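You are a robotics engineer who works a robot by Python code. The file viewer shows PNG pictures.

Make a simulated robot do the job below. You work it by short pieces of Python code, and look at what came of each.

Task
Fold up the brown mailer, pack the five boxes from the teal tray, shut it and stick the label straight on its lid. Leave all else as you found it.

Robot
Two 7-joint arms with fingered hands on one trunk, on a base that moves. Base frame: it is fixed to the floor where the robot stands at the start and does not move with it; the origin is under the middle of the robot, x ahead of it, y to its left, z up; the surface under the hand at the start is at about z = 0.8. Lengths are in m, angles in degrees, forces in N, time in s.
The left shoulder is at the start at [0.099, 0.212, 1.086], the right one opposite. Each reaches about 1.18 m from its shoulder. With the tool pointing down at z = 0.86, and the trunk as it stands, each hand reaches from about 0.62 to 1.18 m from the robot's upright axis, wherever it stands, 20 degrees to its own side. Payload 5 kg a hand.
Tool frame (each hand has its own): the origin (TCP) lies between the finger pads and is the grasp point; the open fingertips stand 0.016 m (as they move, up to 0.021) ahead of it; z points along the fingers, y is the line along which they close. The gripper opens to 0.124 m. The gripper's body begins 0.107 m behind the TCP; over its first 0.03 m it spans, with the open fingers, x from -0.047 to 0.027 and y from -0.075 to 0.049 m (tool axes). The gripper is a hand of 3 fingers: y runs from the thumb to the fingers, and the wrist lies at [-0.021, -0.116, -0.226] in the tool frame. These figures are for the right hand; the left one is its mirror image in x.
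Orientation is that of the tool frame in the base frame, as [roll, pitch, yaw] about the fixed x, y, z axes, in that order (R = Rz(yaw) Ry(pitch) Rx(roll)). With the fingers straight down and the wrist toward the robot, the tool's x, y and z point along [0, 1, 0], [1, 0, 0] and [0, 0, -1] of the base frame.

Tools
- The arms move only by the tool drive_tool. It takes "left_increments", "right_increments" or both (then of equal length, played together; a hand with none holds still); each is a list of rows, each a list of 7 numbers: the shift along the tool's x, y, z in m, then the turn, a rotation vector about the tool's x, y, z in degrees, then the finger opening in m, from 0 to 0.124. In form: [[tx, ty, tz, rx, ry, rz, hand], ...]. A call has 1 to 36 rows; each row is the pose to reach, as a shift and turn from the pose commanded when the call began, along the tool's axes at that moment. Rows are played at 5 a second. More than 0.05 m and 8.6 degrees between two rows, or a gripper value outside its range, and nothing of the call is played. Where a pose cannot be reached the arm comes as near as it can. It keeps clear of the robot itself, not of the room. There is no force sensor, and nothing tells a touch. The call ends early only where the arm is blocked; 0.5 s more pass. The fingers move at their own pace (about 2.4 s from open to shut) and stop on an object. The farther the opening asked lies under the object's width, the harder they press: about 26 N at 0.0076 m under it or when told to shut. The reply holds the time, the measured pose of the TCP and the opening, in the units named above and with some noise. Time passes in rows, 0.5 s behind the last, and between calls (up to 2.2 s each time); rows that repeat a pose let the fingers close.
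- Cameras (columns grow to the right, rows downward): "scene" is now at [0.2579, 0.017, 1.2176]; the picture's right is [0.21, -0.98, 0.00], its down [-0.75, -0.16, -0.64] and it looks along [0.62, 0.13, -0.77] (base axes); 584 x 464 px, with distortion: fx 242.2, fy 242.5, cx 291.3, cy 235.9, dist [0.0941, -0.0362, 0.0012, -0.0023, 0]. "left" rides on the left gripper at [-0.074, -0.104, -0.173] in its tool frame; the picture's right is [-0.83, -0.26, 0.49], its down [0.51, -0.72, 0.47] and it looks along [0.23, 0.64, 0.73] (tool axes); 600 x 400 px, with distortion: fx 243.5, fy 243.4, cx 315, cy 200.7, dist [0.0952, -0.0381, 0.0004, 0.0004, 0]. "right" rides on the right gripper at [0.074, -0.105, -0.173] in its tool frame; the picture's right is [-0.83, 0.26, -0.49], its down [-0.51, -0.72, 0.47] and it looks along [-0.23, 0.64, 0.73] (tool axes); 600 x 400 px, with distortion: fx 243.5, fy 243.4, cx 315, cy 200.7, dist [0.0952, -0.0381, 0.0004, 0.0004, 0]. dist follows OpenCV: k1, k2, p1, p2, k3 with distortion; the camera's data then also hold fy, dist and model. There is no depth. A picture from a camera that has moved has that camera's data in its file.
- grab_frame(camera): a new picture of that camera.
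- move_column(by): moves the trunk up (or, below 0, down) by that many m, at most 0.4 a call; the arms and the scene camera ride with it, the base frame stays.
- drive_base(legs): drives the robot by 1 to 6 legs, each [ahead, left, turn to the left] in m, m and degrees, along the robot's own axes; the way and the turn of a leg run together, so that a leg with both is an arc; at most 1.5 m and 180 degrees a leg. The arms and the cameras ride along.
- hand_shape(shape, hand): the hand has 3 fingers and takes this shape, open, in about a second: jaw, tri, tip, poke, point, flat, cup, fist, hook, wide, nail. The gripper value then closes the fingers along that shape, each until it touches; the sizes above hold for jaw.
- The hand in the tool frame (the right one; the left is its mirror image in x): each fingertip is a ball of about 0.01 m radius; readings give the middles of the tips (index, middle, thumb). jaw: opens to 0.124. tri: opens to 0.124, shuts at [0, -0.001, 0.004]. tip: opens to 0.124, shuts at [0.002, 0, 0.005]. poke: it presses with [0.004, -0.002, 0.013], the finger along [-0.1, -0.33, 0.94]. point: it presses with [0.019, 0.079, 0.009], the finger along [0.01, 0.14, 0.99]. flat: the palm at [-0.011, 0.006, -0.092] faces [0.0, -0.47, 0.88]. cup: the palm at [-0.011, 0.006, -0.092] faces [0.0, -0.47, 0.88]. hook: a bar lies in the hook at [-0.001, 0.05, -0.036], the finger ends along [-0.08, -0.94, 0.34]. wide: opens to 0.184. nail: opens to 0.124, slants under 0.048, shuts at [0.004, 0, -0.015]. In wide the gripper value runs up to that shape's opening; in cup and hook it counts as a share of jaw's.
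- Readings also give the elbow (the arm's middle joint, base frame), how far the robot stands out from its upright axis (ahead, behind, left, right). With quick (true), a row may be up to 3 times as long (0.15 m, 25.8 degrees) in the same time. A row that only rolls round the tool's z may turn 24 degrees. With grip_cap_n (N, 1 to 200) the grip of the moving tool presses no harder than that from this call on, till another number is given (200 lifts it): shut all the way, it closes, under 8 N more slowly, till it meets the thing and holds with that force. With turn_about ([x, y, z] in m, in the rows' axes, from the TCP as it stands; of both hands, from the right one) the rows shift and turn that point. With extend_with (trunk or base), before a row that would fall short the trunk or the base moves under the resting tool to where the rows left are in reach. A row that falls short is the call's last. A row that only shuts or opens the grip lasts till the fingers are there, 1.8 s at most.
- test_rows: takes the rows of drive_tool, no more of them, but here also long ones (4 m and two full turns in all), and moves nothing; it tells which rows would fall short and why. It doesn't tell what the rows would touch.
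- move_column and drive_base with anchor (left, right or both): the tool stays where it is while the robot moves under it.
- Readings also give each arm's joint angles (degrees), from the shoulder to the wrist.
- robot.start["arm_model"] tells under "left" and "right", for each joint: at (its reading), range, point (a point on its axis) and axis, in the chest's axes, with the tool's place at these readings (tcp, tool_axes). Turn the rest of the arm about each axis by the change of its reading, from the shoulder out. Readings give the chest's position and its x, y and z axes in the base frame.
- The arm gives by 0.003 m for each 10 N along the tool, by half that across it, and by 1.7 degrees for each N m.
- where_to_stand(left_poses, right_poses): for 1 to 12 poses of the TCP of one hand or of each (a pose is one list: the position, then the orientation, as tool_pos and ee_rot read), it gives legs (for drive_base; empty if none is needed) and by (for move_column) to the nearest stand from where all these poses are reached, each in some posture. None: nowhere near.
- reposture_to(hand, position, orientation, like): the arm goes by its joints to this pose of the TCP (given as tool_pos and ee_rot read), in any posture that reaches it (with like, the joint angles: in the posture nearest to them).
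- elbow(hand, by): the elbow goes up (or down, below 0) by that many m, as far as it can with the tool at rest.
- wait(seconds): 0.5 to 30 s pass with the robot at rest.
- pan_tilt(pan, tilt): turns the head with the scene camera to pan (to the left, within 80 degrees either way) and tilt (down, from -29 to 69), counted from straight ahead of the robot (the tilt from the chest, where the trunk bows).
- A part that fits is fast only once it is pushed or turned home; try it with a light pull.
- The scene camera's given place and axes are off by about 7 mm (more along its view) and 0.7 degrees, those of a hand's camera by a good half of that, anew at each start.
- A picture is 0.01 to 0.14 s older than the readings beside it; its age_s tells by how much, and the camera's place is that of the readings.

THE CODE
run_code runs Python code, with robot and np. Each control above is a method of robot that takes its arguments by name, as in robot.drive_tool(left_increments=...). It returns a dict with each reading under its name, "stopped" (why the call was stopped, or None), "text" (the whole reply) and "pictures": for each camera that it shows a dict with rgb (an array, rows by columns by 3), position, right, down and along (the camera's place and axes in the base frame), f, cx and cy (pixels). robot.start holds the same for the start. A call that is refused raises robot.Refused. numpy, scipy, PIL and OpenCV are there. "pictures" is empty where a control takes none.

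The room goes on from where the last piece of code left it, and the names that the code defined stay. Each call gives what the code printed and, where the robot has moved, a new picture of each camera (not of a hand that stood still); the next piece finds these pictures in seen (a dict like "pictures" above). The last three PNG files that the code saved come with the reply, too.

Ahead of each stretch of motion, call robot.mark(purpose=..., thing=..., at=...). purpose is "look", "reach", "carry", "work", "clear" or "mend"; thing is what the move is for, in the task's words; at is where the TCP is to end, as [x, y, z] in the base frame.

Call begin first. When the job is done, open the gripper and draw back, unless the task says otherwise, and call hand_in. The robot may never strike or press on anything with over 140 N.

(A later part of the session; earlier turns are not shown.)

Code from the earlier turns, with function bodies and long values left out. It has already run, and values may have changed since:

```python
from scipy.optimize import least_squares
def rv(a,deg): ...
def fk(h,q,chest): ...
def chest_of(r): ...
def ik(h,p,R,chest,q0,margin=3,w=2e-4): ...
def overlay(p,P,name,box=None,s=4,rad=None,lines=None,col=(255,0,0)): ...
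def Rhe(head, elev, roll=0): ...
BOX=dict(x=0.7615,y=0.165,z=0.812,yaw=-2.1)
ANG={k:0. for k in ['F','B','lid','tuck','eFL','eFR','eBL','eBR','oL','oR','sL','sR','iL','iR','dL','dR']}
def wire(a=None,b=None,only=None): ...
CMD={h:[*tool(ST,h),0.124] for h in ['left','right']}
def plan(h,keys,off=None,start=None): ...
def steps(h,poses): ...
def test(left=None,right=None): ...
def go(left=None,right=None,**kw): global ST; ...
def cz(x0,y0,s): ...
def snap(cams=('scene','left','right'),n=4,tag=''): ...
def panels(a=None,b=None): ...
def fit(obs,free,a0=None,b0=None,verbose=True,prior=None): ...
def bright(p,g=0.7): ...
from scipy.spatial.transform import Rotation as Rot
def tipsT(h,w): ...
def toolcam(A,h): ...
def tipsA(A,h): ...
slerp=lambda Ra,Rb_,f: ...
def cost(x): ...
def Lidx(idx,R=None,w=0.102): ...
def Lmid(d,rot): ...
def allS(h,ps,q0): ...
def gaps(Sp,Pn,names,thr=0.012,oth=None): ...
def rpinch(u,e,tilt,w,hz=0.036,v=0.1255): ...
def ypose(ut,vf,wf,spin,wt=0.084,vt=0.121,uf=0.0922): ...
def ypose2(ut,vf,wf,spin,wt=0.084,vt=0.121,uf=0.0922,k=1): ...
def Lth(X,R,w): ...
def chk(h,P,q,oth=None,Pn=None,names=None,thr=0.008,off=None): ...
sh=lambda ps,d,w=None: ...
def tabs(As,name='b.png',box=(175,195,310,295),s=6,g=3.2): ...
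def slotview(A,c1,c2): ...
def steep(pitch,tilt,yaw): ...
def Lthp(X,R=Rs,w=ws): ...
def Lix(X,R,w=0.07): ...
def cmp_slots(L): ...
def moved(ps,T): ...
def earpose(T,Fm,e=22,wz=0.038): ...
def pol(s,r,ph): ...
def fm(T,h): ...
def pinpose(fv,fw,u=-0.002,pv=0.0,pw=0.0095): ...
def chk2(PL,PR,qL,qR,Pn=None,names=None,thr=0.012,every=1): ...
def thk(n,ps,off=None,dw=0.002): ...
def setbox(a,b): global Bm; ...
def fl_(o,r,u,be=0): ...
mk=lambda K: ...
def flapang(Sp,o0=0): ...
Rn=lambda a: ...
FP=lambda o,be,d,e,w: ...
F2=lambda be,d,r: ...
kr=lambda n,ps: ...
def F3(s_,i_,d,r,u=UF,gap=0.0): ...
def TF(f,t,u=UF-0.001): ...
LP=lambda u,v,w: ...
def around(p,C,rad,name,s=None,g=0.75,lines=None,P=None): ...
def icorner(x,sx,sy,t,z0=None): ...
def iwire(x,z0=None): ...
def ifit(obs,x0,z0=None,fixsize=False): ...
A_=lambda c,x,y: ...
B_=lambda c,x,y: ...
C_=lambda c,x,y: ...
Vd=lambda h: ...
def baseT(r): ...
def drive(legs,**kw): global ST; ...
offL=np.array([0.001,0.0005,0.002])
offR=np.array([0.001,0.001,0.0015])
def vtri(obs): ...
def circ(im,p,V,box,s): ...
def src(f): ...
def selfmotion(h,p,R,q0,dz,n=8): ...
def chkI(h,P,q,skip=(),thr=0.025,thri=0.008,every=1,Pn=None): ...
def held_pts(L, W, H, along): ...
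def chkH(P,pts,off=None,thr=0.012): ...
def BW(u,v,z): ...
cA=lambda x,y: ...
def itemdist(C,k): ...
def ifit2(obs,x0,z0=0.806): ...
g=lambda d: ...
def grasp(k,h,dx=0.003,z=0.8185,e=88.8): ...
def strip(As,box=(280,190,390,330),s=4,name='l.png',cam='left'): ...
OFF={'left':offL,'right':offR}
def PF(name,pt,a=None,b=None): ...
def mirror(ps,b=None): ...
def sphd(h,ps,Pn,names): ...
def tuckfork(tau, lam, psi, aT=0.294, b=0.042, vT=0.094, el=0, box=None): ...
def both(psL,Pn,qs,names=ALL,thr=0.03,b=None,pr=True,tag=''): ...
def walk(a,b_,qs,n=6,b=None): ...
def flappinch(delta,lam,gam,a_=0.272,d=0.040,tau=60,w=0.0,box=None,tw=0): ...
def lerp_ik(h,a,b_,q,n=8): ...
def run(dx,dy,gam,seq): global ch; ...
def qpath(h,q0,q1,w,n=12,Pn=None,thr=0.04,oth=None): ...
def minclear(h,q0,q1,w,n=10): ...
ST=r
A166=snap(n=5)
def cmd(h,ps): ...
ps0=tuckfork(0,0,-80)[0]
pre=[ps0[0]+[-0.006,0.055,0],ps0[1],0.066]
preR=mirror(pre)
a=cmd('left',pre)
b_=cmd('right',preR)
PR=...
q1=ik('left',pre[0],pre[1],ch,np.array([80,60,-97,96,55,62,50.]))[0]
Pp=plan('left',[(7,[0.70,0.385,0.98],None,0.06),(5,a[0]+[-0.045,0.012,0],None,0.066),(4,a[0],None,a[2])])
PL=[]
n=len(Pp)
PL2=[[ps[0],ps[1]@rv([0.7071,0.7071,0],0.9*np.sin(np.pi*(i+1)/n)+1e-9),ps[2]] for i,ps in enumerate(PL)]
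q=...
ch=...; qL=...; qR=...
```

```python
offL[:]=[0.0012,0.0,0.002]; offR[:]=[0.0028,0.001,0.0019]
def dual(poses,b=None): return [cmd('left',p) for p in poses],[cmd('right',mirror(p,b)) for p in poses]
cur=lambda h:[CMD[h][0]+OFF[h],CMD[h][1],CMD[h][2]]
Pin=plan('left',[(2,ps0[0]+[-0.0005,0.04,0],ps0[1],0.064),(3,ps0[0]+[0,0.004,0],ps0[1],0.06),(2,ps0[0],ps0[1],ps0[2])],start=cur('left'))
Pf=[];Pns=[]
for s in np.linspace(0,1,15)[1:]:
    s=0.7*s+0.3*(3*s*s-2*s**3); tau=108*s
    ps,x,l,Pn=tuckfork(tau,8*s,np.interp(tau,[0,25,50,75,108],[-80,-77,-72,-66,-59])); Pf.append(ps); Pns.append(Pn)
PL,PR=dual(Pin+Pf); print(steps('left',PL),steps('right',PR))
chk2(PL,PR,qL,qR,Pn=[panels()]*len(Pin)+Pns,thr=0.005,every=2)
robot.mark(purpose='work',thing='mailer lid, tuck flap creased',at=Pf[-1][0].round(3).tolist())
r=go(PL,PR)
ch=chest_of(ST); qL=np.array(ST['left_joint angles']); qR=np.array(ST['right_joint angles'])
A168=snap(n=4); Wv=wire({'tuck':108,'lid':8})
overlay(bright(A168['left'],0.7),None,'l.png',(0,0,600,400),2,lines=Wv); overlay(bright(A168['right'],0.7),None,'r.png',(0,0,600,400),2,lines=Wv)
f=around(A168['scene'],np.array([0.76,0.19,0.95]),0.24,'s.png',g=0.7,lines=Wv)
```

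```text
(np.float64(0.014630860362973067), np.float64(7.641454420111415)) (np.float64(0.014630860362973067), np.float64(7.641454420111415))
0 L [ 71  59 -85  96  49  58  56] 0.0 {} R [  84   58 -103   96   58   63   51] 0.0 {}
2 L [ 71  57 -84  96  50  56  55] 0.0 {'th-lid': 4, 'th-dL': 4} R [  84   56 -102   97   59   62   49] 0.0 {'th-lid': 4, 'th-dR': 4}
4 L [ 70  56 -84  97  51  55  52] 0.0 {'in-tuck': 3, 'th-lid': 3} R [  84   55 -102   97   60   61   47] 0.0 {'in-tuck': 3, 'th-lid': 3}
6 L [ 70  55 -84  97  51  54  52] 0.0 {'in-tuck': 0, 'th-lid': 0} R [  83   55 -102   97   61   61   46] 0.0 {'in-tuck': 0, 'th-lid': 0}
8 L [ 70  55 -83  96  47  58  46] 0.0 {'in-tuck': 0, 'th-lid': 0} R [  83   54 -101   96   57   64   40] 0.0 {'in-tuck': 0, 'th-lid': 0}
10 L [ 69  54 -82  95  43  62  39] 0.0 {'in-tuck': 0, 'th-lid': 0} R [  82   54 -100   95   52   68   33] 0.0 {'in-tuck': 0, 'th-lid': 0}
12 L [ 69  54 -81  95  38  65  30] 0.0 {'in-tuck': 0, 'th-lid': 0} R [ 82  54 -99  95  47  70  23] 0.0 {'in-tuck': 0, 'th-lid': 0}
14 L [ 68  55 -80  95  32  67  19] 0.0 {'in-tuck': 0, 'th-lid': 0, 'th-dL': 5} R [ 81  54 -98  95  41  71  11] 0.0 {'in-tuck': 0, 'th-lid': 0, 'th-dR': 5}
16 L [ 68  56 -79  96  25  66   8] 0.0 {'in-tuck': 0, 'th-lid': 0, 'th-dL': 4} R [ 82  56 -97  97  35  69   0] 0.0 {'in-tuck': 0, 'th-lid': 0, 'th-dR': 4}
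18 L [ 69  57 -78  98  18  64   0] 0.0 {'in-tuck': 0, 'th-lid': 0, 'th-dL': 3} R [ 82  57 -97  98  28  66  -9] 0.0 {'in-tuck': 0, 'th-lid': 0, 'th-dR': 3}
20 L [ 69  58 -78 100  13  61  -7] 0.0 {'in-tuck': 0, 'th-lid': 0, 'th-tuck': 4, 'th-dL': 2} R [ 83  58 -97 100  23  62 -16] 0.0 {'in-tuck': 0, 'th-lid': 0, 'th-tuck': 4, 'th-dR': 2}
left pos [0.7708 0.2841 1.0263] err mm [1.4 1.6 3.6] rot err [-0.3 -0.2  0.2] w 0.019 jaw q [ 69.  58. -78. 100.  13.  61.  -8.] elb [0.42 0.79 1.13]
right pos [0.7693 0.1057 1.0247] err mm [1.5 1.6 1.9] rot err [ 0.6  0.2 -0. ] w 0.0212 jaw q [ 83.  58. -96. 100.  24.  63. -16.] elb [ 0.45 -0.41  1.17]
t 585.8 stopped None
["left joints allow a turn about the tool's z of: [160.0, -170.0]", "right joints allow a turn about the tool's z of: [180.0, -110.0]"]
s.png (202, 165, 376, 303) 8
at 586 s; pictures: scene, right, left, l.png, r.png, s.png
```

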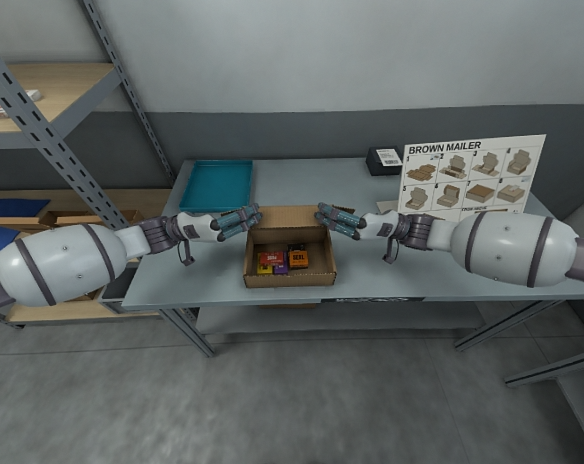

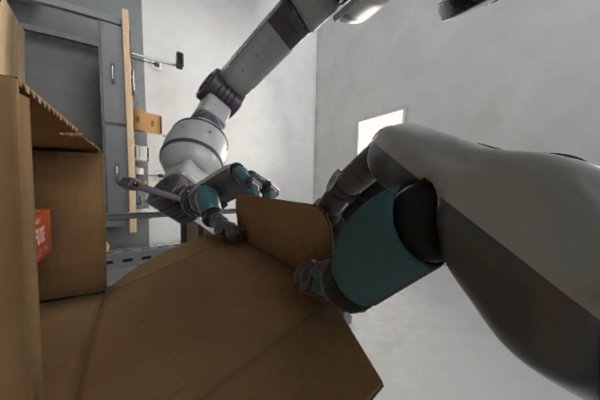

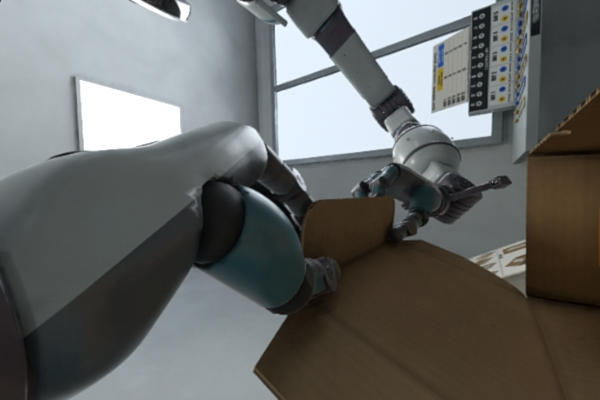

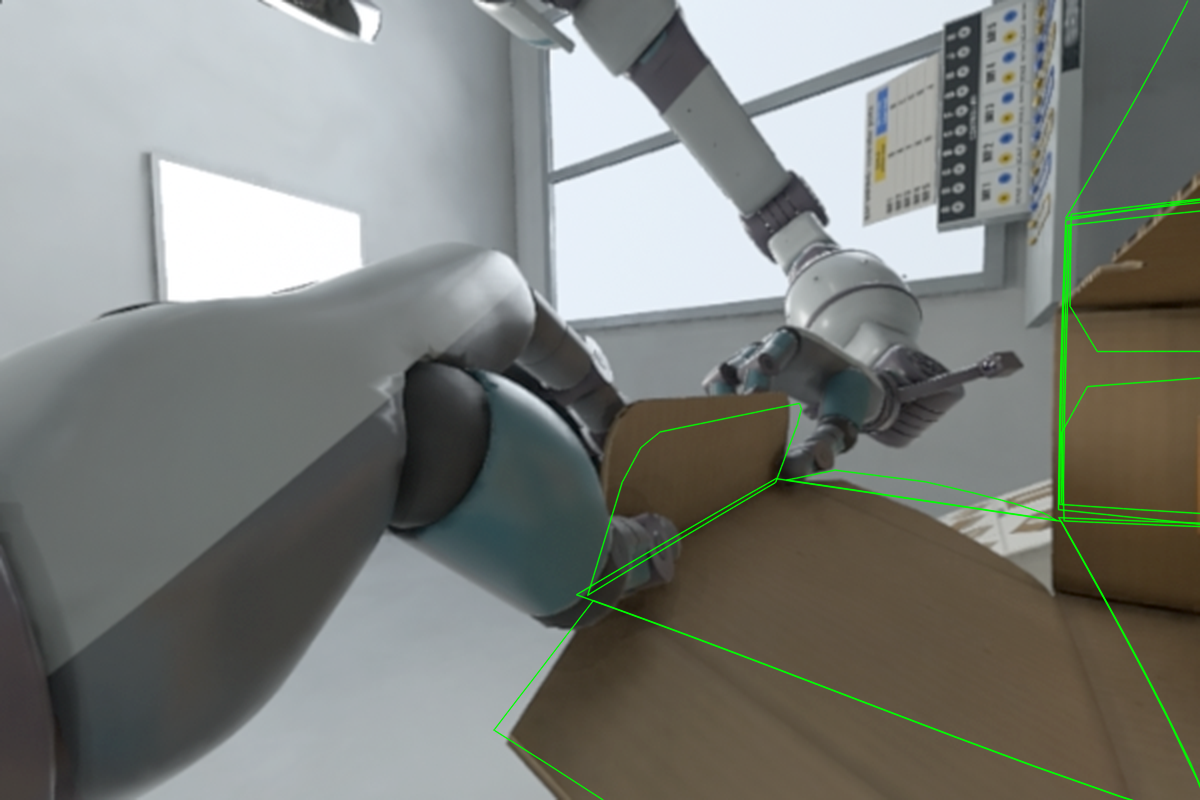

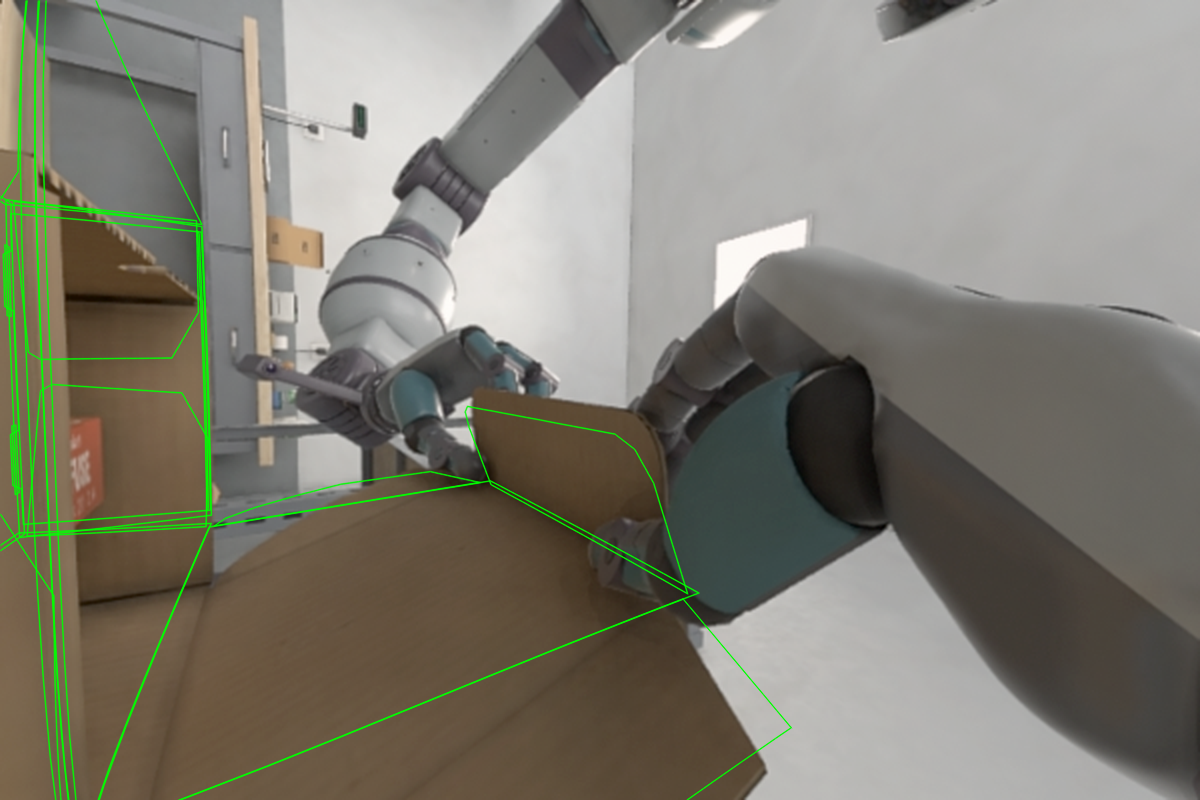

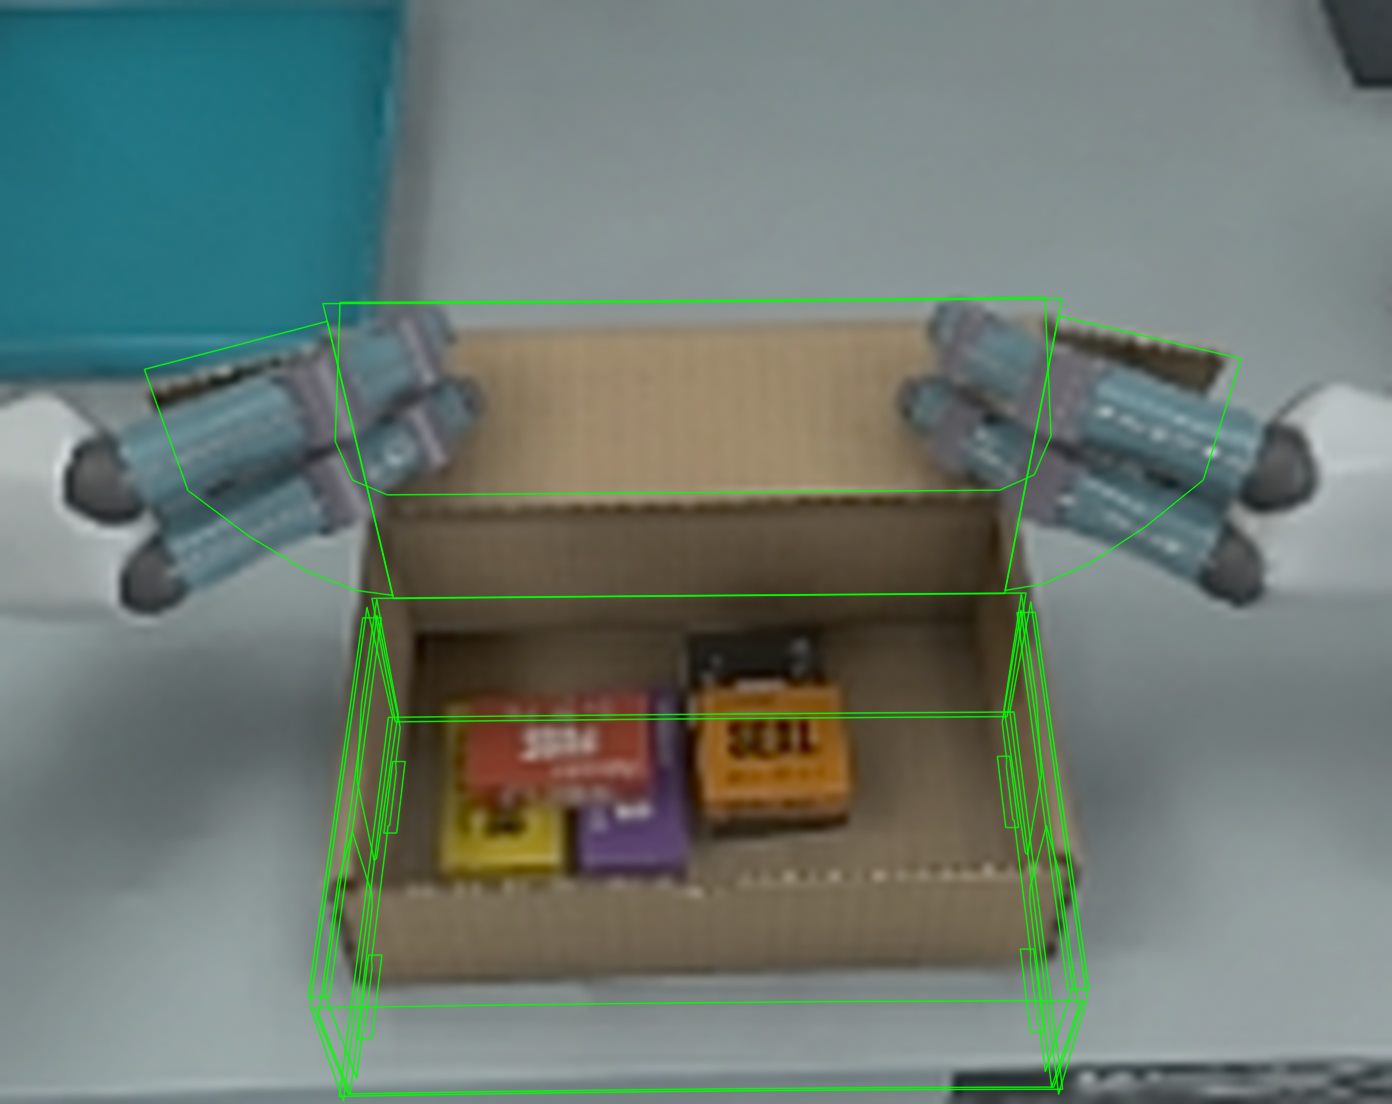

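```python
c2=cz(0,0,2); pl,pr_,sc=A168['left'],A168['right'],A168['scene']
obs=[(pl,'lid',(.155,-.118),c2(1054,594)),(pl,'dL',(.286,.181),c2(506,741)),(pl,'tuck',((.381,-.09),(.381,.09)),c2(700,396)),(pl,'tuck',((.381,-.09),(.381,.09)),c2(760,393)),
     (pl,'lid',((.155,-.1),(.155,.1)),c2(1110,740)),(pl,'F',(-.155,-.1262),c2(1070,303)),(pl,'B',((.0818,-.1206),(.155,-.1206)),c2(1150,606)),
     (pr_,'lid',(.155,.118),c2(212,583)),(pr_,'dR',(.286,-.181),c2(768,770)),(pr_,'tuck',((.381,-.09),(.381,.09)),c2(520,392)),(pr_,'tuck',((.381,-.09),(.381,.09)),c2(610,405)),
     (pr_,'lid',((.155,-.1),(.155,.1)),c2(170,740)),(pr_,'F',(-.155,.1262),c2(198,303)),
     (sc,'F',(-.155,.1262),f(335,888)),(sc,'F',(-.155,-.1262),f(1078,866)),(sc,'F',(-.0818,.1262,-.0027),f(362,982)),(sc,'F',(-.0818,-.1262,-.0027),f(1052,962)),
     (sc,'tuck',((.381,-.09),(.381,.09)),f(500,510)),(sc,'tuck',((.381,-.09),(.381,.09)),f(900,502)),(sc,'lid',((.315,-.09,-.002),(.315,.09,-.002)),f(500,326)),(sc,'lid',((.315,-.09,-.002),(.315,.09,-.002)),f(900,319)),
     (sc,'dL',(.286,.181),f(148,395)),(sc,'dR',(.286,-.181),f(1226,362))]
a1,b1=fit(obs,['x','y','yaw','lid','tuck','B','dL','dR'],a0={'lid':33,'tuck':70},b0={**BOX,'x':0.775})
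Wv=wire(a1,b1); Pn=panels(a1,b1)
for h in ('left','right'):
    t=tipsA(A168,h)
    for nm in ('lid','tuck'):
        M=Pn[nm][0]; print(h,nm,((t-M[:3,3])@M[:3,:3]).round(4).tolist())
overlay(bright(pl,0.7),None,'l.png',(200,100,600,400),3,lines=Wv); overlay(bright(pr_,0.7),None,'r.png',(0,100,400,400),3,lines=Wv)
```

```text
{'x': (np.float64(0.7622), np.float64(1.0)), 'y': (np.float64(0.1949), np.float64(0.7)), 'yaw': (np.float64(1.2542), np.float64(0.3)), 'lid': (np.float64(17.6), np.float64(1.5)), 'tuck': (np.float64(77.5), np.float64(2.3)), 'B': (np.float64(91.2), np.float64(1.2)), 'dL': (np.float64(-0.2), np.float64(1.5)), 'dR': (np.float64(-3.8), np.float64(1.6))}
res [3.8 0.5 0.8 0.7 2.5 4.3 0.6 1.7 0.2 0.8 1.1 1.  3.4 0.4 1.5 0.8 1.7 0.3 0.6 1.  0.7 1.3 1.4]
left lid [[0.3311, 0.0748, 0.0311], [0.3431, 0.0823, 0.0126], [0.3086, 0.091, 0.0113]]
left tuck [[0.3502, 0.0748, -0.0101], [0.3347, 0.0823, -0.0258], [0.326, 0.091, 0.0075]]
right lid [[0.3304, -0.0724, 0.035], [0.3446, -0.0808, 0.0171], [0.3058, -0.0935, 0.0129]]
right tuck [[0.3539, -0.0724, -0.0086], [0.3395, -0.0808, -0.0263], [0.327, -0.0935, 0.0107]]
at 586 s; pictures: l.png, r.png
```

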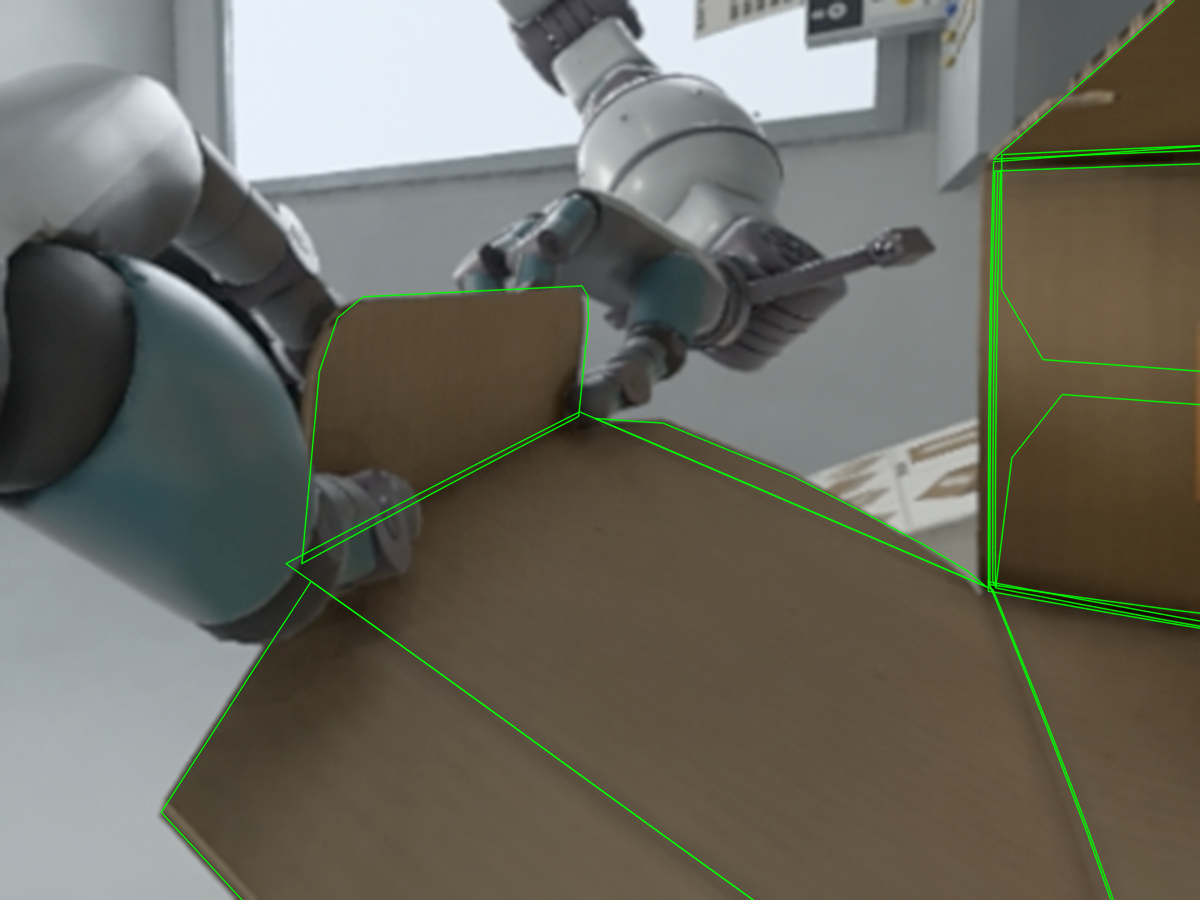

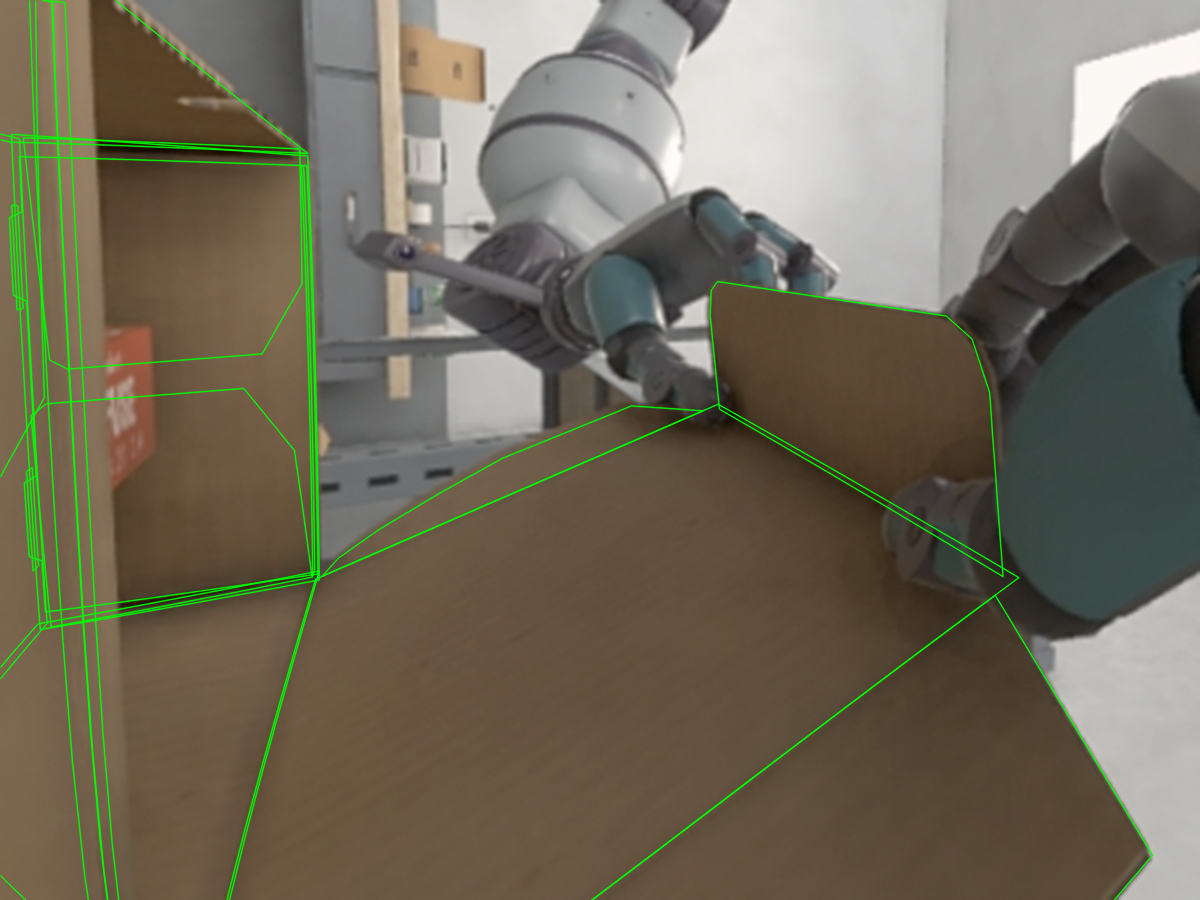

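```python
ANG.update({'B':90.0,'lid':19.0,'tuck':77.5,'dL':0,'dR':-2}); BOX.update(b1); setbox(dict(ANG),dict(BOX)); print(BOX,ANG)
def thumbpt(ps,h='left'): return ps[0]+ps[1]@tipsT(h,ps[2])[2]
c0=cur('left'); print('now',thumbpt(c0).round(4),c0[2])
ps,x,l,Pn=tuckfork(77.5,19,-59,aT=0.3072,b=0.037,vT=0.092); print(x,thumbpt(ps).round(4),l.round(4).tolist())
for tau,lam,psi,aT,bx in [(90,21,-57,0.3048,0.765),(104,25,-53,0.302,0.770),(104,25,-48,0.302,0.770)]:
    bb={**BOX,'x':bx}
    ps,x,l,Pn=tuckfork(tau,lam,psi,aT=aT,b=0.040,vT=0.092,box=bb)
    D=sphd('left',ps,Pn,['lid','tuck','dL'])
    print(tau,x.round(3),thumbpt(ps).round(4),l.round(3).tolist(),{k[0][:2]+'-'+k[1]:(round(v.min()*1e3),int(v.argmin()),len(v)) for k,v in D.items() if v.min()<0.008})
    both(ps,Pn,(qL,qR),b=bb)
```

```text
{'x': 0.7622048089254593, 'y': 0.19492625340310268, 'z': 0.8027, 'yaw': 1.2541960592767263} {'F': 87.29200641415888, 'B': 90.0, 'lid': 19.0, 'tuck': 77.5, 'eFL': 90.0, 'eFR': 90.0, 'eBL': 90.0, 'eBR': 90.0, 'oL': 90.0, 'oR': 90.0, 'sL': 90.0, 'sR': 90.0, 'iL': 90.0, 'iR': 90.0, 'dL': 0.0, 'dR': -2.0}
now [0.7872 0.2878 1.0125] 0.020921169956779728
[50.3224  0.0181] [0.7815 0.2874 1.0146] [[0.352, 0.0733, -0.0125], [0.3364, 0.0812, -0.0297], [0.3246, 0.092, 0.0087]]
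90 [65.178  0.021] [0.7803 0.2873 1.0102] [[0.355, 0.069, -0.013], [0.339, 0.074, -0.03], [0.327, 0.092, 0.009]] {'in-tuck': (0, 14, 15), 'th-lid': (0, 18, 19), 'th-tuck': (-2, 18, 19), 'th-dL': (3, 14, 19)}
 L [69, 60, -77, 103, 8, 55, -14] 0.0 [0.41, 0.8, 1.14] {'in-tuck': 0, 'th-lid': 0, 'th-tuck': -2, 'th-dL': 3} R [85, 59, -97, 102, 17, 59, -21] 0.0 [0.45, -0.41, 1.19] {}
104 [78.132  0.021] [0.7771 0.2871 1.0028] [[0.355, 0.066, -0.012], [0.337, 0.069, -0.029], [0.329, 0.092, 0.008]] {'in-tuck': (0, 14, 15), 'th-lid': (0, 18, 19), 'th-tuck': (-4, 16, 19), 'th-dL': (3, 14, 19)}
 L [69, 62, -77, 107, 2, 48, -21] 0.0 [0.4, 0.81, 1.15] {'in-tuck': 0, 'th-lid': 0, 'th-tuck': -4, 'th-dL': 3} R [85, 61, -96, 105, 12, 51, -29] 0.0 [0.44, -0.42, 1.19] {}
104 [78.985  0.024] [0.7771 0.2871 1.0028] [[0.355, 0.061, -0.012], [0.337, 0.064, -0.029], [0.329, 0.092, 0.008]] {'in-tuck': (0, 14, 15), 'th-lid': (0, 18, 19), 'th-tuck': (-5, 16, 19), 'th-dL': (6, 14, 19)}
 L [66, 63, -75, 111, 4, 41, -25] 0.0 [0.39, 0.81, 1.15] {'in-tuck': 0, 'th-lid': 0, 'th-tuck': -5, 'th-dL': 6} R [83, 62, -95, 109, 14, 44, -33] 0.0 [0.43, -0.43, 1.19] {}
at 586 s; pictures: none, as the robot has not moved
```

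```python
keys=[]
for n_,tau,lam,psi,el,aT,bx in [(3,91,21.5,-57,-5,0.3035,0.768),(3,105,24,-55,-10,0.299,0.772)]:
    bb={**BOX,'x':bx}; ps,x,l,Pn=tuckfork(tau,lam,psi,aT=aT,b=0.040,vT=0.092,box=bb,el=el); keys.append((n_,ps,bb))
    print(x.round(3),thumbpt(ps).round(4)); both(ps,Pn,(qL,qR),b=bb)
PL=plan('left',[(n_,)+tuple(cmd('left',ps)) for n_,ps,bb in keys]); PR=plan('right',[(n_,)+tuple(cmd('right',mirror(ps,bb))) for n_,ps,bb in keys])
print(steps('left',PL),steps('right',PR))
r=go(PL,PR)
ch=chest_of(ST); qL=np.array(ST['left_joint angles']); qR=np.array(ST['right_joint angles'])
A169=snap(n=4); Wv=wire({'tuck':105,'lid':24},bb)
overlay(bright(A169['left'],0.7),None,'l.png',(0,0,600,400),2,lines=Wv); overlay(bright(A169['right'],0.7),None,'r.png',(0,0,600,400),2,lines=Wv)
f=around(A169['scene'],np.array([0.78,0.19,0.95]),0.24,'s.png',g=0.7,lines=Wv)
```

```text
[64.984  0.021] [0.7826 0.2873 1.0084]
 L [67, 59, -76, 101, 10, 59, -19] 0.0 [0.41, 0.79, 1.12] {'in-tuck': 0, 'th-lid': 0, 'th-tuck': -1, 'th-dL': 4} R [82, 57, -95, 99, 19, 63, -26] 0.0 [0.46, -0.41, 1.17] {}
[74.575  0.021] [0.7826 0.2872 1.0013]
 L [64, 58, -74, 101, 7, 59, -29] 0.0 [0.41, 0.79, 1.11] {'in-tuck': 0, 'th-lid': 0, 'th-tuck': 1, 'th-dL': 4} R [80, 57, -94, 99, 16, 62, -36] 0.0 [0.45, -0.4, 1.16] {}
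(np.float64(0.003992425448731697), np.float64(4.258286270609254)) (np.float64(0.003983747684129785), np.float64(4.06949200506791))
left pos [0.7637 0.2801 1.0066] err mm [1.3 0.8 2.5] rot err [-0.6 -0.   0.2] w 0.0199 jaw q [ 64.  58. -74. 101.   8.  59. -30.] elb [0.41 0.79 1.11]
right pos [0.7664 0.1093 1.0076] err mm [1.9 0.1 3.4] rot err [0.5 0.3 0.3] w 0.0216 jaw q [ 80.  57. -93.  99.  16.  63. -36.] elb [ 0.45 -0.41  1.16]
t 588.0 stopped None
["left joints allow a turn about the tool's z of: [80.0, -220.0]", "right joints allow a turn about the tool's z of: [360.0, -250.0]"]
s.png (203, 160, 375, 296) 8
at 588 s; pictures: scene, right, left, l.png, r.png, s.png
```

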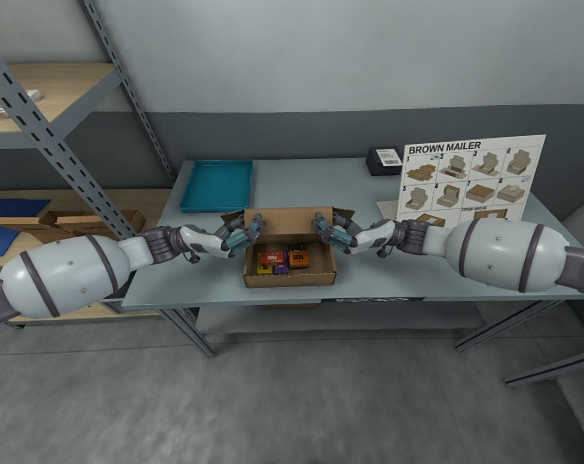

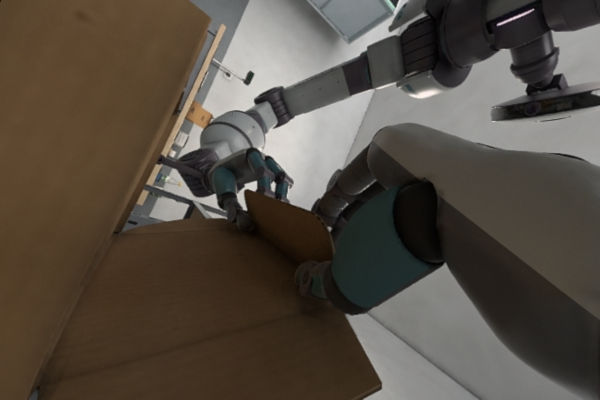

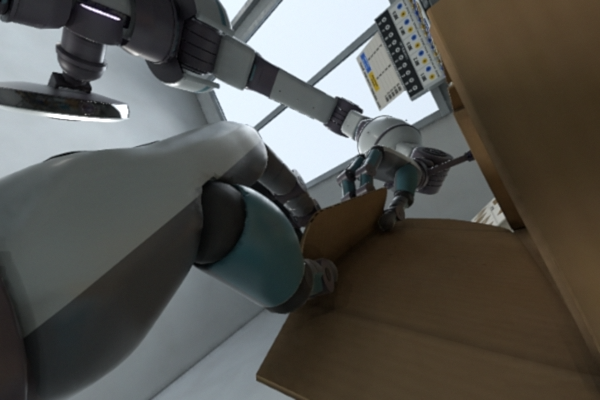

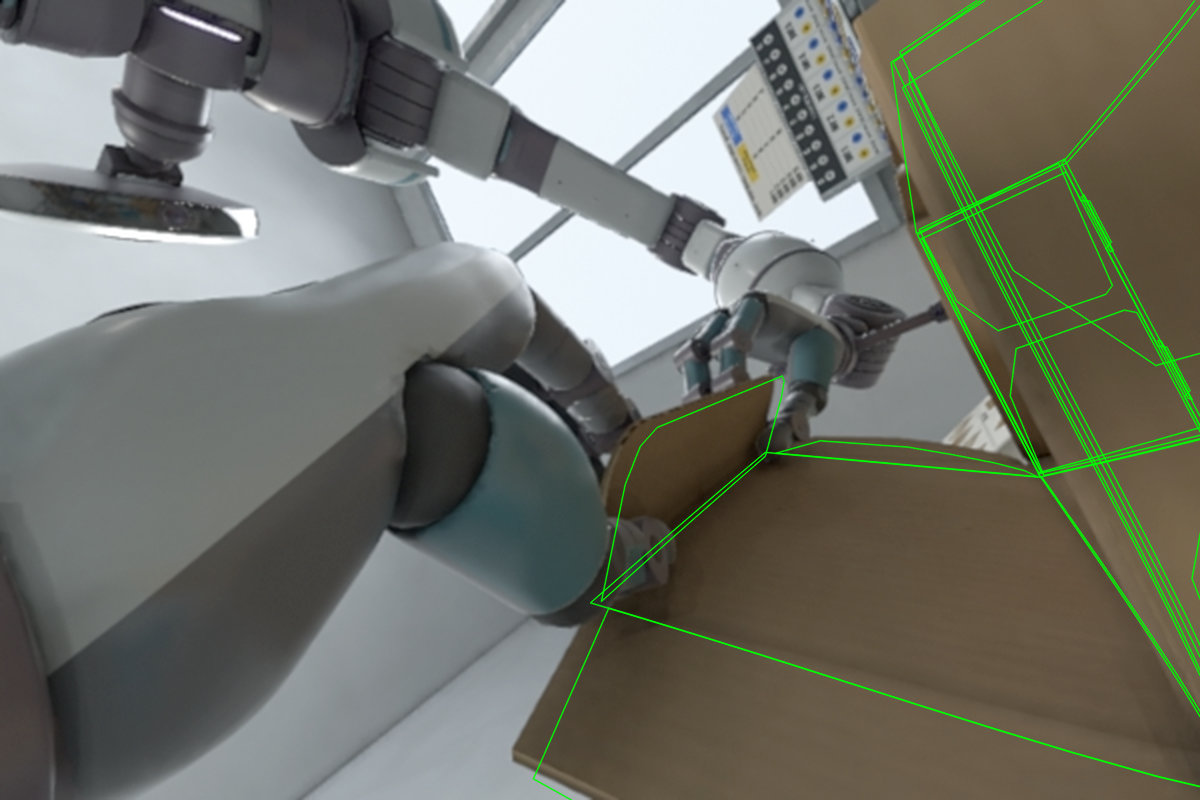

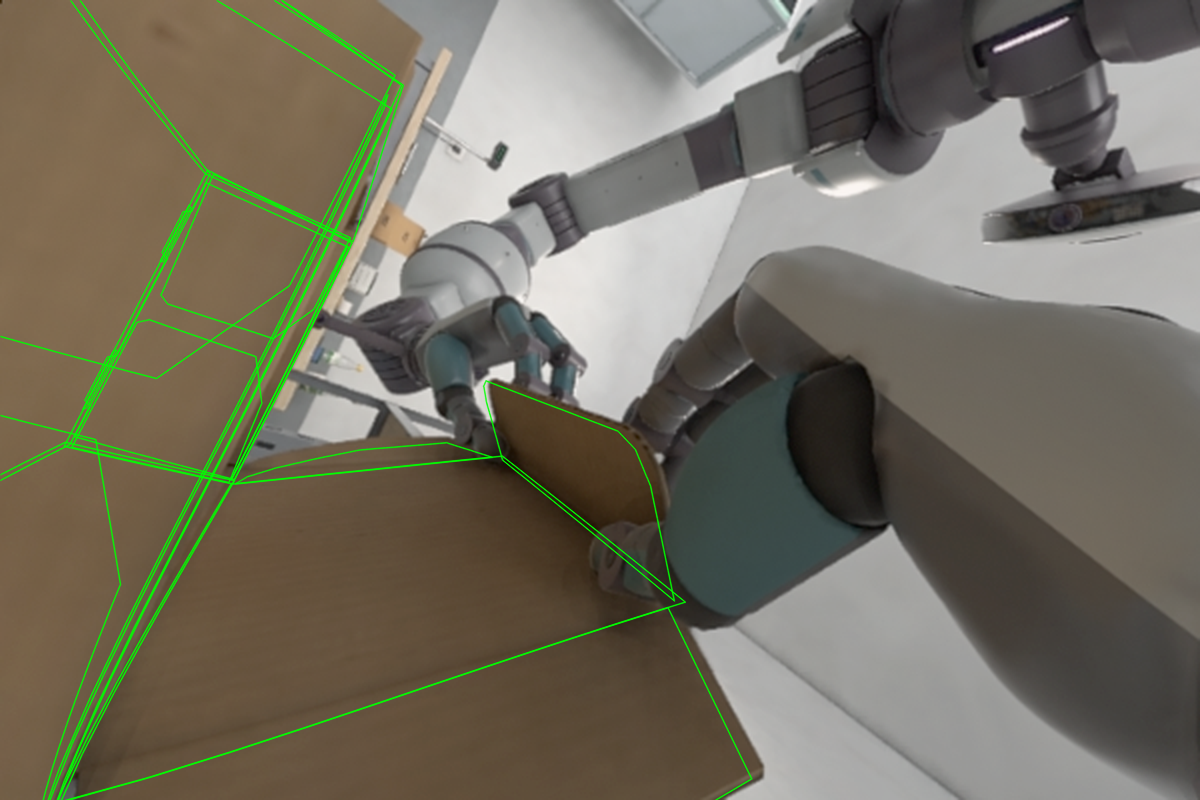

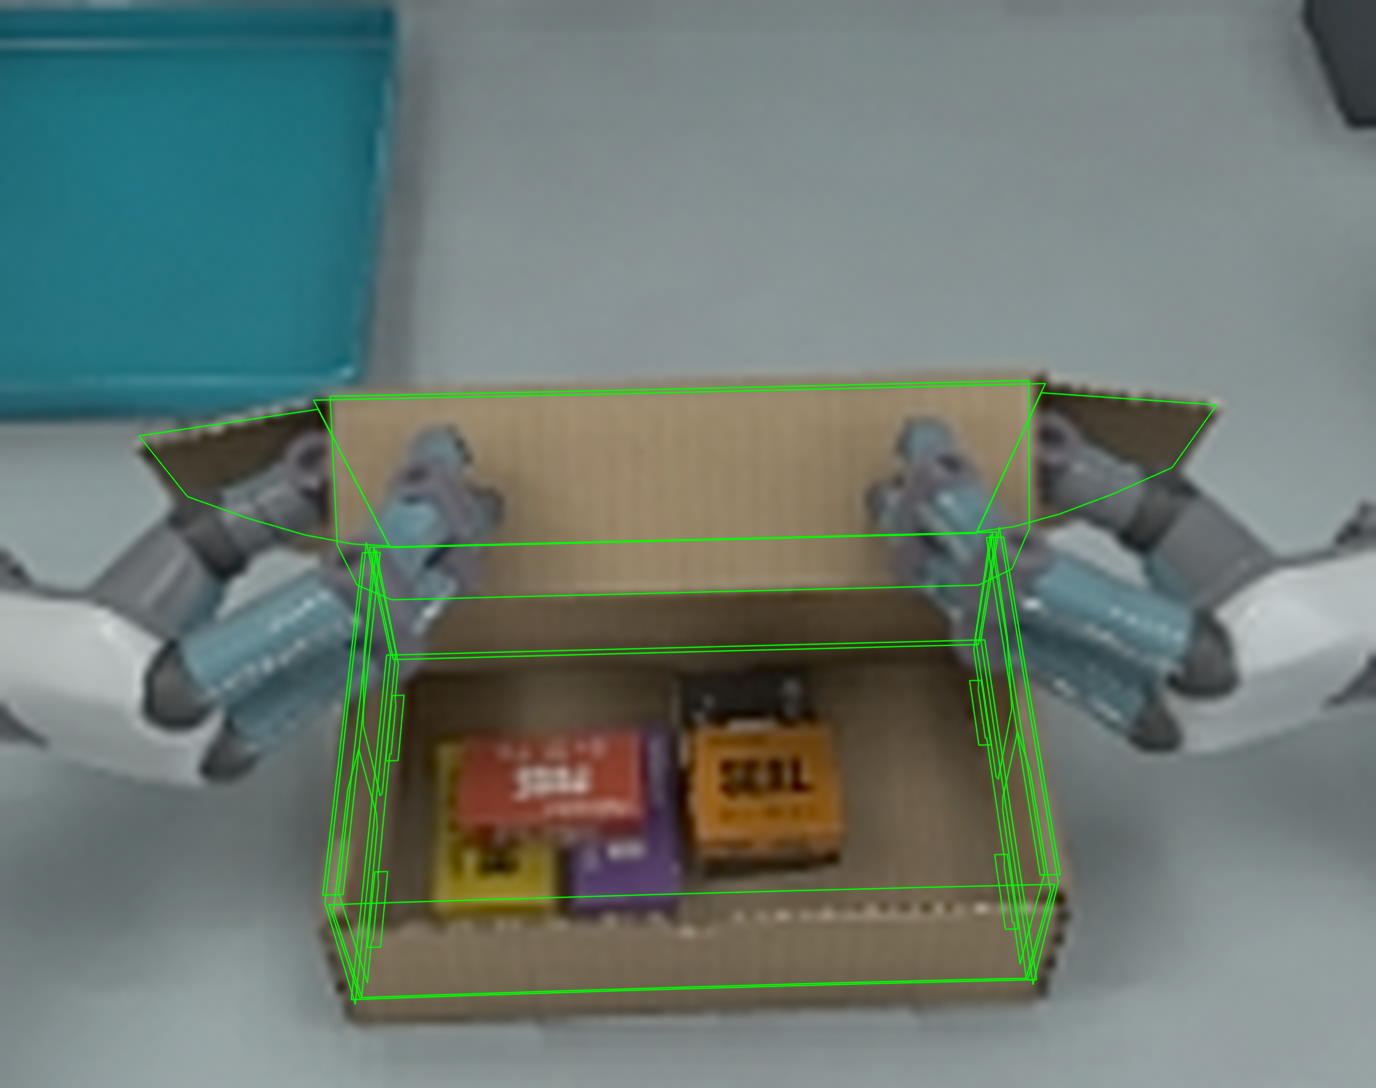

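```python
pl,pr_,sc=A169['left'],A169['right'],A169['scene']
obs=[(pl,'dL',(.286,.181),c2(513,756)),(pl,'tuck',((.381,-.09),(.381,.09)),c2(680,407)),(pl,'tuck',((.381,-.09),(.381,.09)),c2(760,382)),(pl,'dL',((.286,.181),(.307,.118)),c2(580,628)),
     (pr_,'dR',(.286,-.181),c2(763,772)),(pr_,'tuck',((.381,-.09),(.381,.09)),c2(510,386)),(pr_,'tuck',((.381,-.09),(.381,.09)),c2(600,418)),(pr_,'dR',((.286,-.181),(.307,-.118)),c2(695,632)),
     (sc,'F',(-.155,.1262),f(325,925)),(sc,'F',(-.155,-.1262),f(1068,903)),(sc,'F',(-.0818,.1262,-.0027),f(352,1022)),(sc,'F',(-.0818,-.1262,-.0027),f(1042,1000)),
     (sc,'tuck',((.381,-.09),(.381,.09)),f(500,603)),(sc,'tuck',((.381,-.09),(.381,.09)),f(850,593)),(sc,'lid',((.315,-.09,-.002),(.315,.09,-.002)),f(500,386)),(sc,'lid',((.315,-.09,-.002),(.315,.09,-.002)),f(900,376)),
     (sc,'dL',(.286,.181),f(135,440)),(sc,'dR',(.286,-.181),f(1219,405))]
a1,b1=fit(obs,['x','y','yaw','lid','tuck','dL','dR'],a0={'lid':22,'tuck':100})
setbox(a1,b1)
keys=[]
for n_,tau,lam,psi,el,aT,dB in [(4,80,12,-62,-3,0.298,-1),(4,56,0,-68,0,0.293,-3)]:
    ANG['B']=90+dB
    ps,x,l,Pn=tuckfork(tau,lam,psi,aT=aT,b=0.040,vT=0.093,el=el); keys.append((n_,ps)); print(x.round(3),thumbpt(ps).round(4))
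ANG.update({'lid':0,'tuck':56,'B':87})
pe=keys[-1][1]
f0,_=flappinch(0,0,48,tau=56,w=0.03,tw=15); fpre=[f0[0]-0.05*f0[1][:,2],f0[1],0.036]
print(pe[0].round(3),fpre[0].round(3),np.degrees(Rot.from_matrix(pe[1].T@fpre[1]).magnitude()))
k2=[(3,[pe[0]+[-0.008,0.04,0.003],pe[1],pe[2]+0.018]),(6,[np.array([0.835,0.405,1.055]),slerp(pe[1],fpre[1],0.42),0.04]),(7,fpre)]
PLa=plan('left',[(n_,)+tuple(ps) for n_,ps in keys+k2],start=cur('left'))
PL,PR=dual(PLa); print(steps('left',PL),steps('right',PR))
chk2(PL[7:],PR[7:],qL,qR,thr=0.012)
```

```text
{'x': (np.float64(0.761), np.float64(1.4)), 'y': (np.float64(0.1943), np.float64(0.7)), 'yaw': (np.float64(1.7777), np.float64(0.3)), 'lid': (np.float64(21.3), np.float64(0.8)), 'tuck': (np.float64(109.2), np.float64(1.6)), 'dL': (np.float64(-1.9), np.float64(1.6)), 'dR': (np.float64(-4.0), np.float64(1.8))}
res [1.3 0.7 0.8 0.1 0.4 0.8 0.2 0.9 1.3 1.  1.7 1.3 0.2 0.3 0.9 0.7 0.2 0.5]
[40.213  0.025] [0.8025 0.2886 1.0126]
[5.571 0.035] [0.8393 0.2898 1.0128]
[0.835 0.292 1.041] [0.835 0.391 1.03 ] 105.80383612710752
(np.float64(0.016362947610374358), np.float64(11.678892389864135)) (np.float64(0.016362947610374327), np.float64(11.678892389864135))
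0 L [ 67  52 -76  91  36  63  24] 0.0 {'in-tuck': 0, 'th-lid': 0, 'th-dL': 6} R [ 80  50 -94  89  45  70  21] 0.0 {'in-tuck': 0, 'th-lid': 0, 'th-dR': 6}
1 L [ 66  53 -76  92  36  64  25] 0.0 {'in-tuck': 2, 'th-lid': 1, 'th-dL': 5} R [ 80  51 -94  89  44  70  22] 0.0 {'in-tuck': 2, 'th-lid': 1, 'th-dR': 5}
2 L [ 66  54 -76  92  36  65  25] 0.0 {'in-tuck': 4, 'th-lid': 4, 'th-dL': 4} R [ 80  52 -95  89  44  71  23] 0.0 {'in-tuck': 4, 'th-lid': 4, 'th-dR': 4}
3 L [ 66  55 -76  92  36  66  26] 0.0 {'in-tuck': 11, 'th-lid': 11, 'th-dL': 6} R [ 80  54 -95  88  44  72  24] 0.0 {'in-tuck': 11, 'th-lid': 11, 'th-dR': 6}
4 L [ 67  56 -76  90  34  67  28] 0.0 {'th-dL': 5} R [ 81  54 -95  87  42  74  25] 0.0 {'th-dR': 6}
5 L [ 70  57 -77  88  29  70  30] 0.0 {'th-dL': 1} R [ 84  54 -96  84  37  76  27] 0.0 {'th-dR': 3}
6 L [ 74  57 -79  85  22  74  32] 0.0 {'th-dL': 3} R [ 87  54 -97  81  30  80  28] 0.0 {'th-dR': 5}
7 L [ 78  57 -80  81  15  78  33] 0.0 {} R [ 91  54 -98  77  23  83  28] 0.0 {}
8 L [ 81  57 -81  79   7  81  33] 0.0 {} R [ 94  53 -99  74  15  86  28] 0.0 {}
9 L [ 85  56 -82  78   1  84  32] 0.0 {} R [  97   52 -100   73    9   89   26] 0.0 {}
10 L [ 87  56 -83  77  -5  86  31] 0.0 {} R [  99   51 -101   72    4   90   25] 0.0 {}
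11 L [ 90  55 -83  77 -11  87  30] 0.0 {} R [ 102   51 -102   73   -2   90   23] 0.0 {}
12 L [ 93  55 -84  78 -17  87  28] 0.0 {} R [ 104   50 -103   73   -9   90   21] 0.0 {}
13 L [ 95  55 -85  80 -24  87  27] 0.0 {} R [ 107   50 -104   75  -15   89   19] 0.0 {}
14 L [ 98  54 -86  82 -31  87  26] 0.0 {} R [ 110   50 -105   78  -22   87   17] 0.0 {}
15 L [100  54 -87  85 -38  86  25] 0.0 {} R [ 112   50 -106   81  -29   84   16] 0.0 {}
16 L [102  54 -89  89 -46  84  25] 0.0 {} R [ 115   49 -107   85  -37   81   16] 0.0 {}
at 588 s; pictures: none, as the robot has not moved
```

```python
keys=[]
for n_,tau,lam,psi,el,aT,dB in [(4,82,13,-62,-3,0.298,-1),(4,58,3,-68,0,0.293,-3)]:
    ANG['B']=90+dB
    ps,x,l,Pn=tuckfork(tau,lam,psi,aT=aT,b=0.040,vT=0.093,el=el); keys.append((n_,ps))
pe=keys[-1][1]; ANG.update({'lid':1,'tuck':60,'B':87})
k2=[(3,[pe[0]+[-0.012,0.04,0.004],pe[1],pe[2]+0.016]),(4,[np.array([0.812,0.40,1.06]),slerp(pe[1],fpre[1],0.25),0.045])]
PLa=plan('left',[(n_,)+tuple(ps) for n_,ps in keys+k2],start=cur('left'))
PL,PR=dual(PLa); print(steps('left',PL),steps('right',PR))
if steps('left',PL)[1]>8.5:
    PLa=plan('left',[(n_+1,)+tuple(ps) for n_,ps in keys+k2],start=cur('left')); PL,PR=dual(PLa); print(steps('left',PL),steps('right',PR))
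chk2(PL[-8:],PR[-8:],qL,qR,thr=0.012)
robot.mark(purpose='clear',thing='mailer lid, tuck flap',at=PLa[-1][0].round(3).tolist())
r=go(PL,PR)
ch=chest_of(ST); qL=np.array(ST['left_joint angles']); qR=np.array(ST['right_joint angles'])
A170=snap(n=4); Wv=wire()
overlay(bright(A170['left'],0.7),None,'l.png',(200,100,600,400),3,lines=Wv); overlay(bright(A170['right'],0.7),None,'r.png',(0,100,400,400),3,lines=Wv)
f=around(A170['scene'],np.array([0.80,0.19,0.95]),0.24,'s.png',g=0.7,lines=Wv)
```

```text
(np.float64(0.019603862399614775), np.float64(11.03063942309835)) (np.float64(0.019603862399614768), np.float64(11.030639423098348))
(np.float64(0.016047940373205824), np.float64(8.832688721292492)) (np.float64(0.016047940373205834), np.float64(8.83268872129249))
0 L [ 67  54 -77  92  34  65  22] 0.0 {'in-tuck': 0, 'th-lid': 9, 'th-dL': 11} R [ 81  52 -95  89  42  72  19] 0.0 {'in-tuck': 0, 'th-lid': 9, 'th-dR': 11}
1 L [ 67  55 -77  93  34  66  22] 0.0 {'in-tuck': 1} R [ 81  53 -95  90  42  73  20] 0.0 {'in-tuck': 1}
2 L [ 67  56 -77  93  34  67  23] 0.0 {'in-tuck': 10} R [ 81  54 -95  89  41  73  20] 0.0 {'in-tuck': 10}
3 L [ 68  57 -77  92  33  68  24] 0.0 {} R [ 82  55 -96  89  40  75  21] 0.0 {}
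4 L [ 69  58 -78  91  30  70  25] 0.0 {} R [ 83  56 -96  87  37  76  23] 0.0 {}
5 L [ 72  59 -79  89  25  72  27] 0.0 {} R [ 86  56 -97  85  32  78  24] 0.0 {}
6 L [ 75  59 -79  87  20  75  29] 0.0 {} R [ 88  56 -98  83  27  81  25] 0.0 {}
7 L [ 78  60 -80  85  13  78  30] 0.0 {} R [ 91  56 -99  80  21  84  26] 0.0 {}
Traceback (most recent call last):
  File "code424", line 13, in <module>
    r=go(PL,PR)
  File "code11", line 52, in go
    s=steps(h,P); assert s[0]<=0.05 and (s[1]<=8.6 or kw.get('_roll')),(h,s)
                         ^^^^^^^^^^^^^^^^^^^^^^^^^^^^^^^^^^^^^^^^^^^^^
AssertionError: ('left', (np.float64(0.016047940373205824), np.float64(8.832688721292492)))
at 588 s; pictures: none, as the robot has not moved
```

```python
PLa=plan('left',[(n_,)+tuple(ps) for n_,(_,ps) in zip([6,6,3,5],keys+k2)],start=cur('left')); PL,PR=dual(PLa); print(steps('left',PL),steps('right',PR))
r=go(PL,PR)
ch=chest_of(ST); qL=np.array(ST['left_joint angles']); qR=np.array(ST['right_joint angles'])
A170=snap(n=4); Wv=wire()
overlay(bright(A170['left'],0.7),None,'l.png',(200,100,600,400),3,lines=Wv); overlay(bright(A170['right'],0.7),None,'r.png',(0,100,400,400),3,lines=Wv)
f=around(A170['scene'],np.array([0.80,0.19,0.95]),0.24,'s.png',g=0.7,lines=Wv)
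```

```text
(np.float64(0.016793435903196638), np.float64(7.927791627618014)) (np.float64(0.01679343590319666), np.float64(7.92779162761802))
left pos [0.8113 0.4    1.0625] err mm [0.5 0.  4.5] rot err [-0.3 -0.2  0.1] w 0.0455 jaw q [ 79.  60. -82.  85.  14.  78.  29.] elb [0.44 0.8  1.17]
right pos [ 0.8251 -0.0066  1.0585] err mm [3.2 2.3 0.4] rot err [0.4 0.2 0.1] w 0.0459 jaw q [  92.   56. -100.   80.   22.   84.   25.] elb [ 0.48 -0.4   1.21]
t 593.2 stopped None
["left joints allow a turn about the tool's z of: [360.0, -120.0]", "right joints allow a turn about the tool's z of: [130.0, -360.0]"]
s.png (205, 156, 373, 290) 8
at 593 s; pictures: scene, right, left, l.png, r.png, s.png
```

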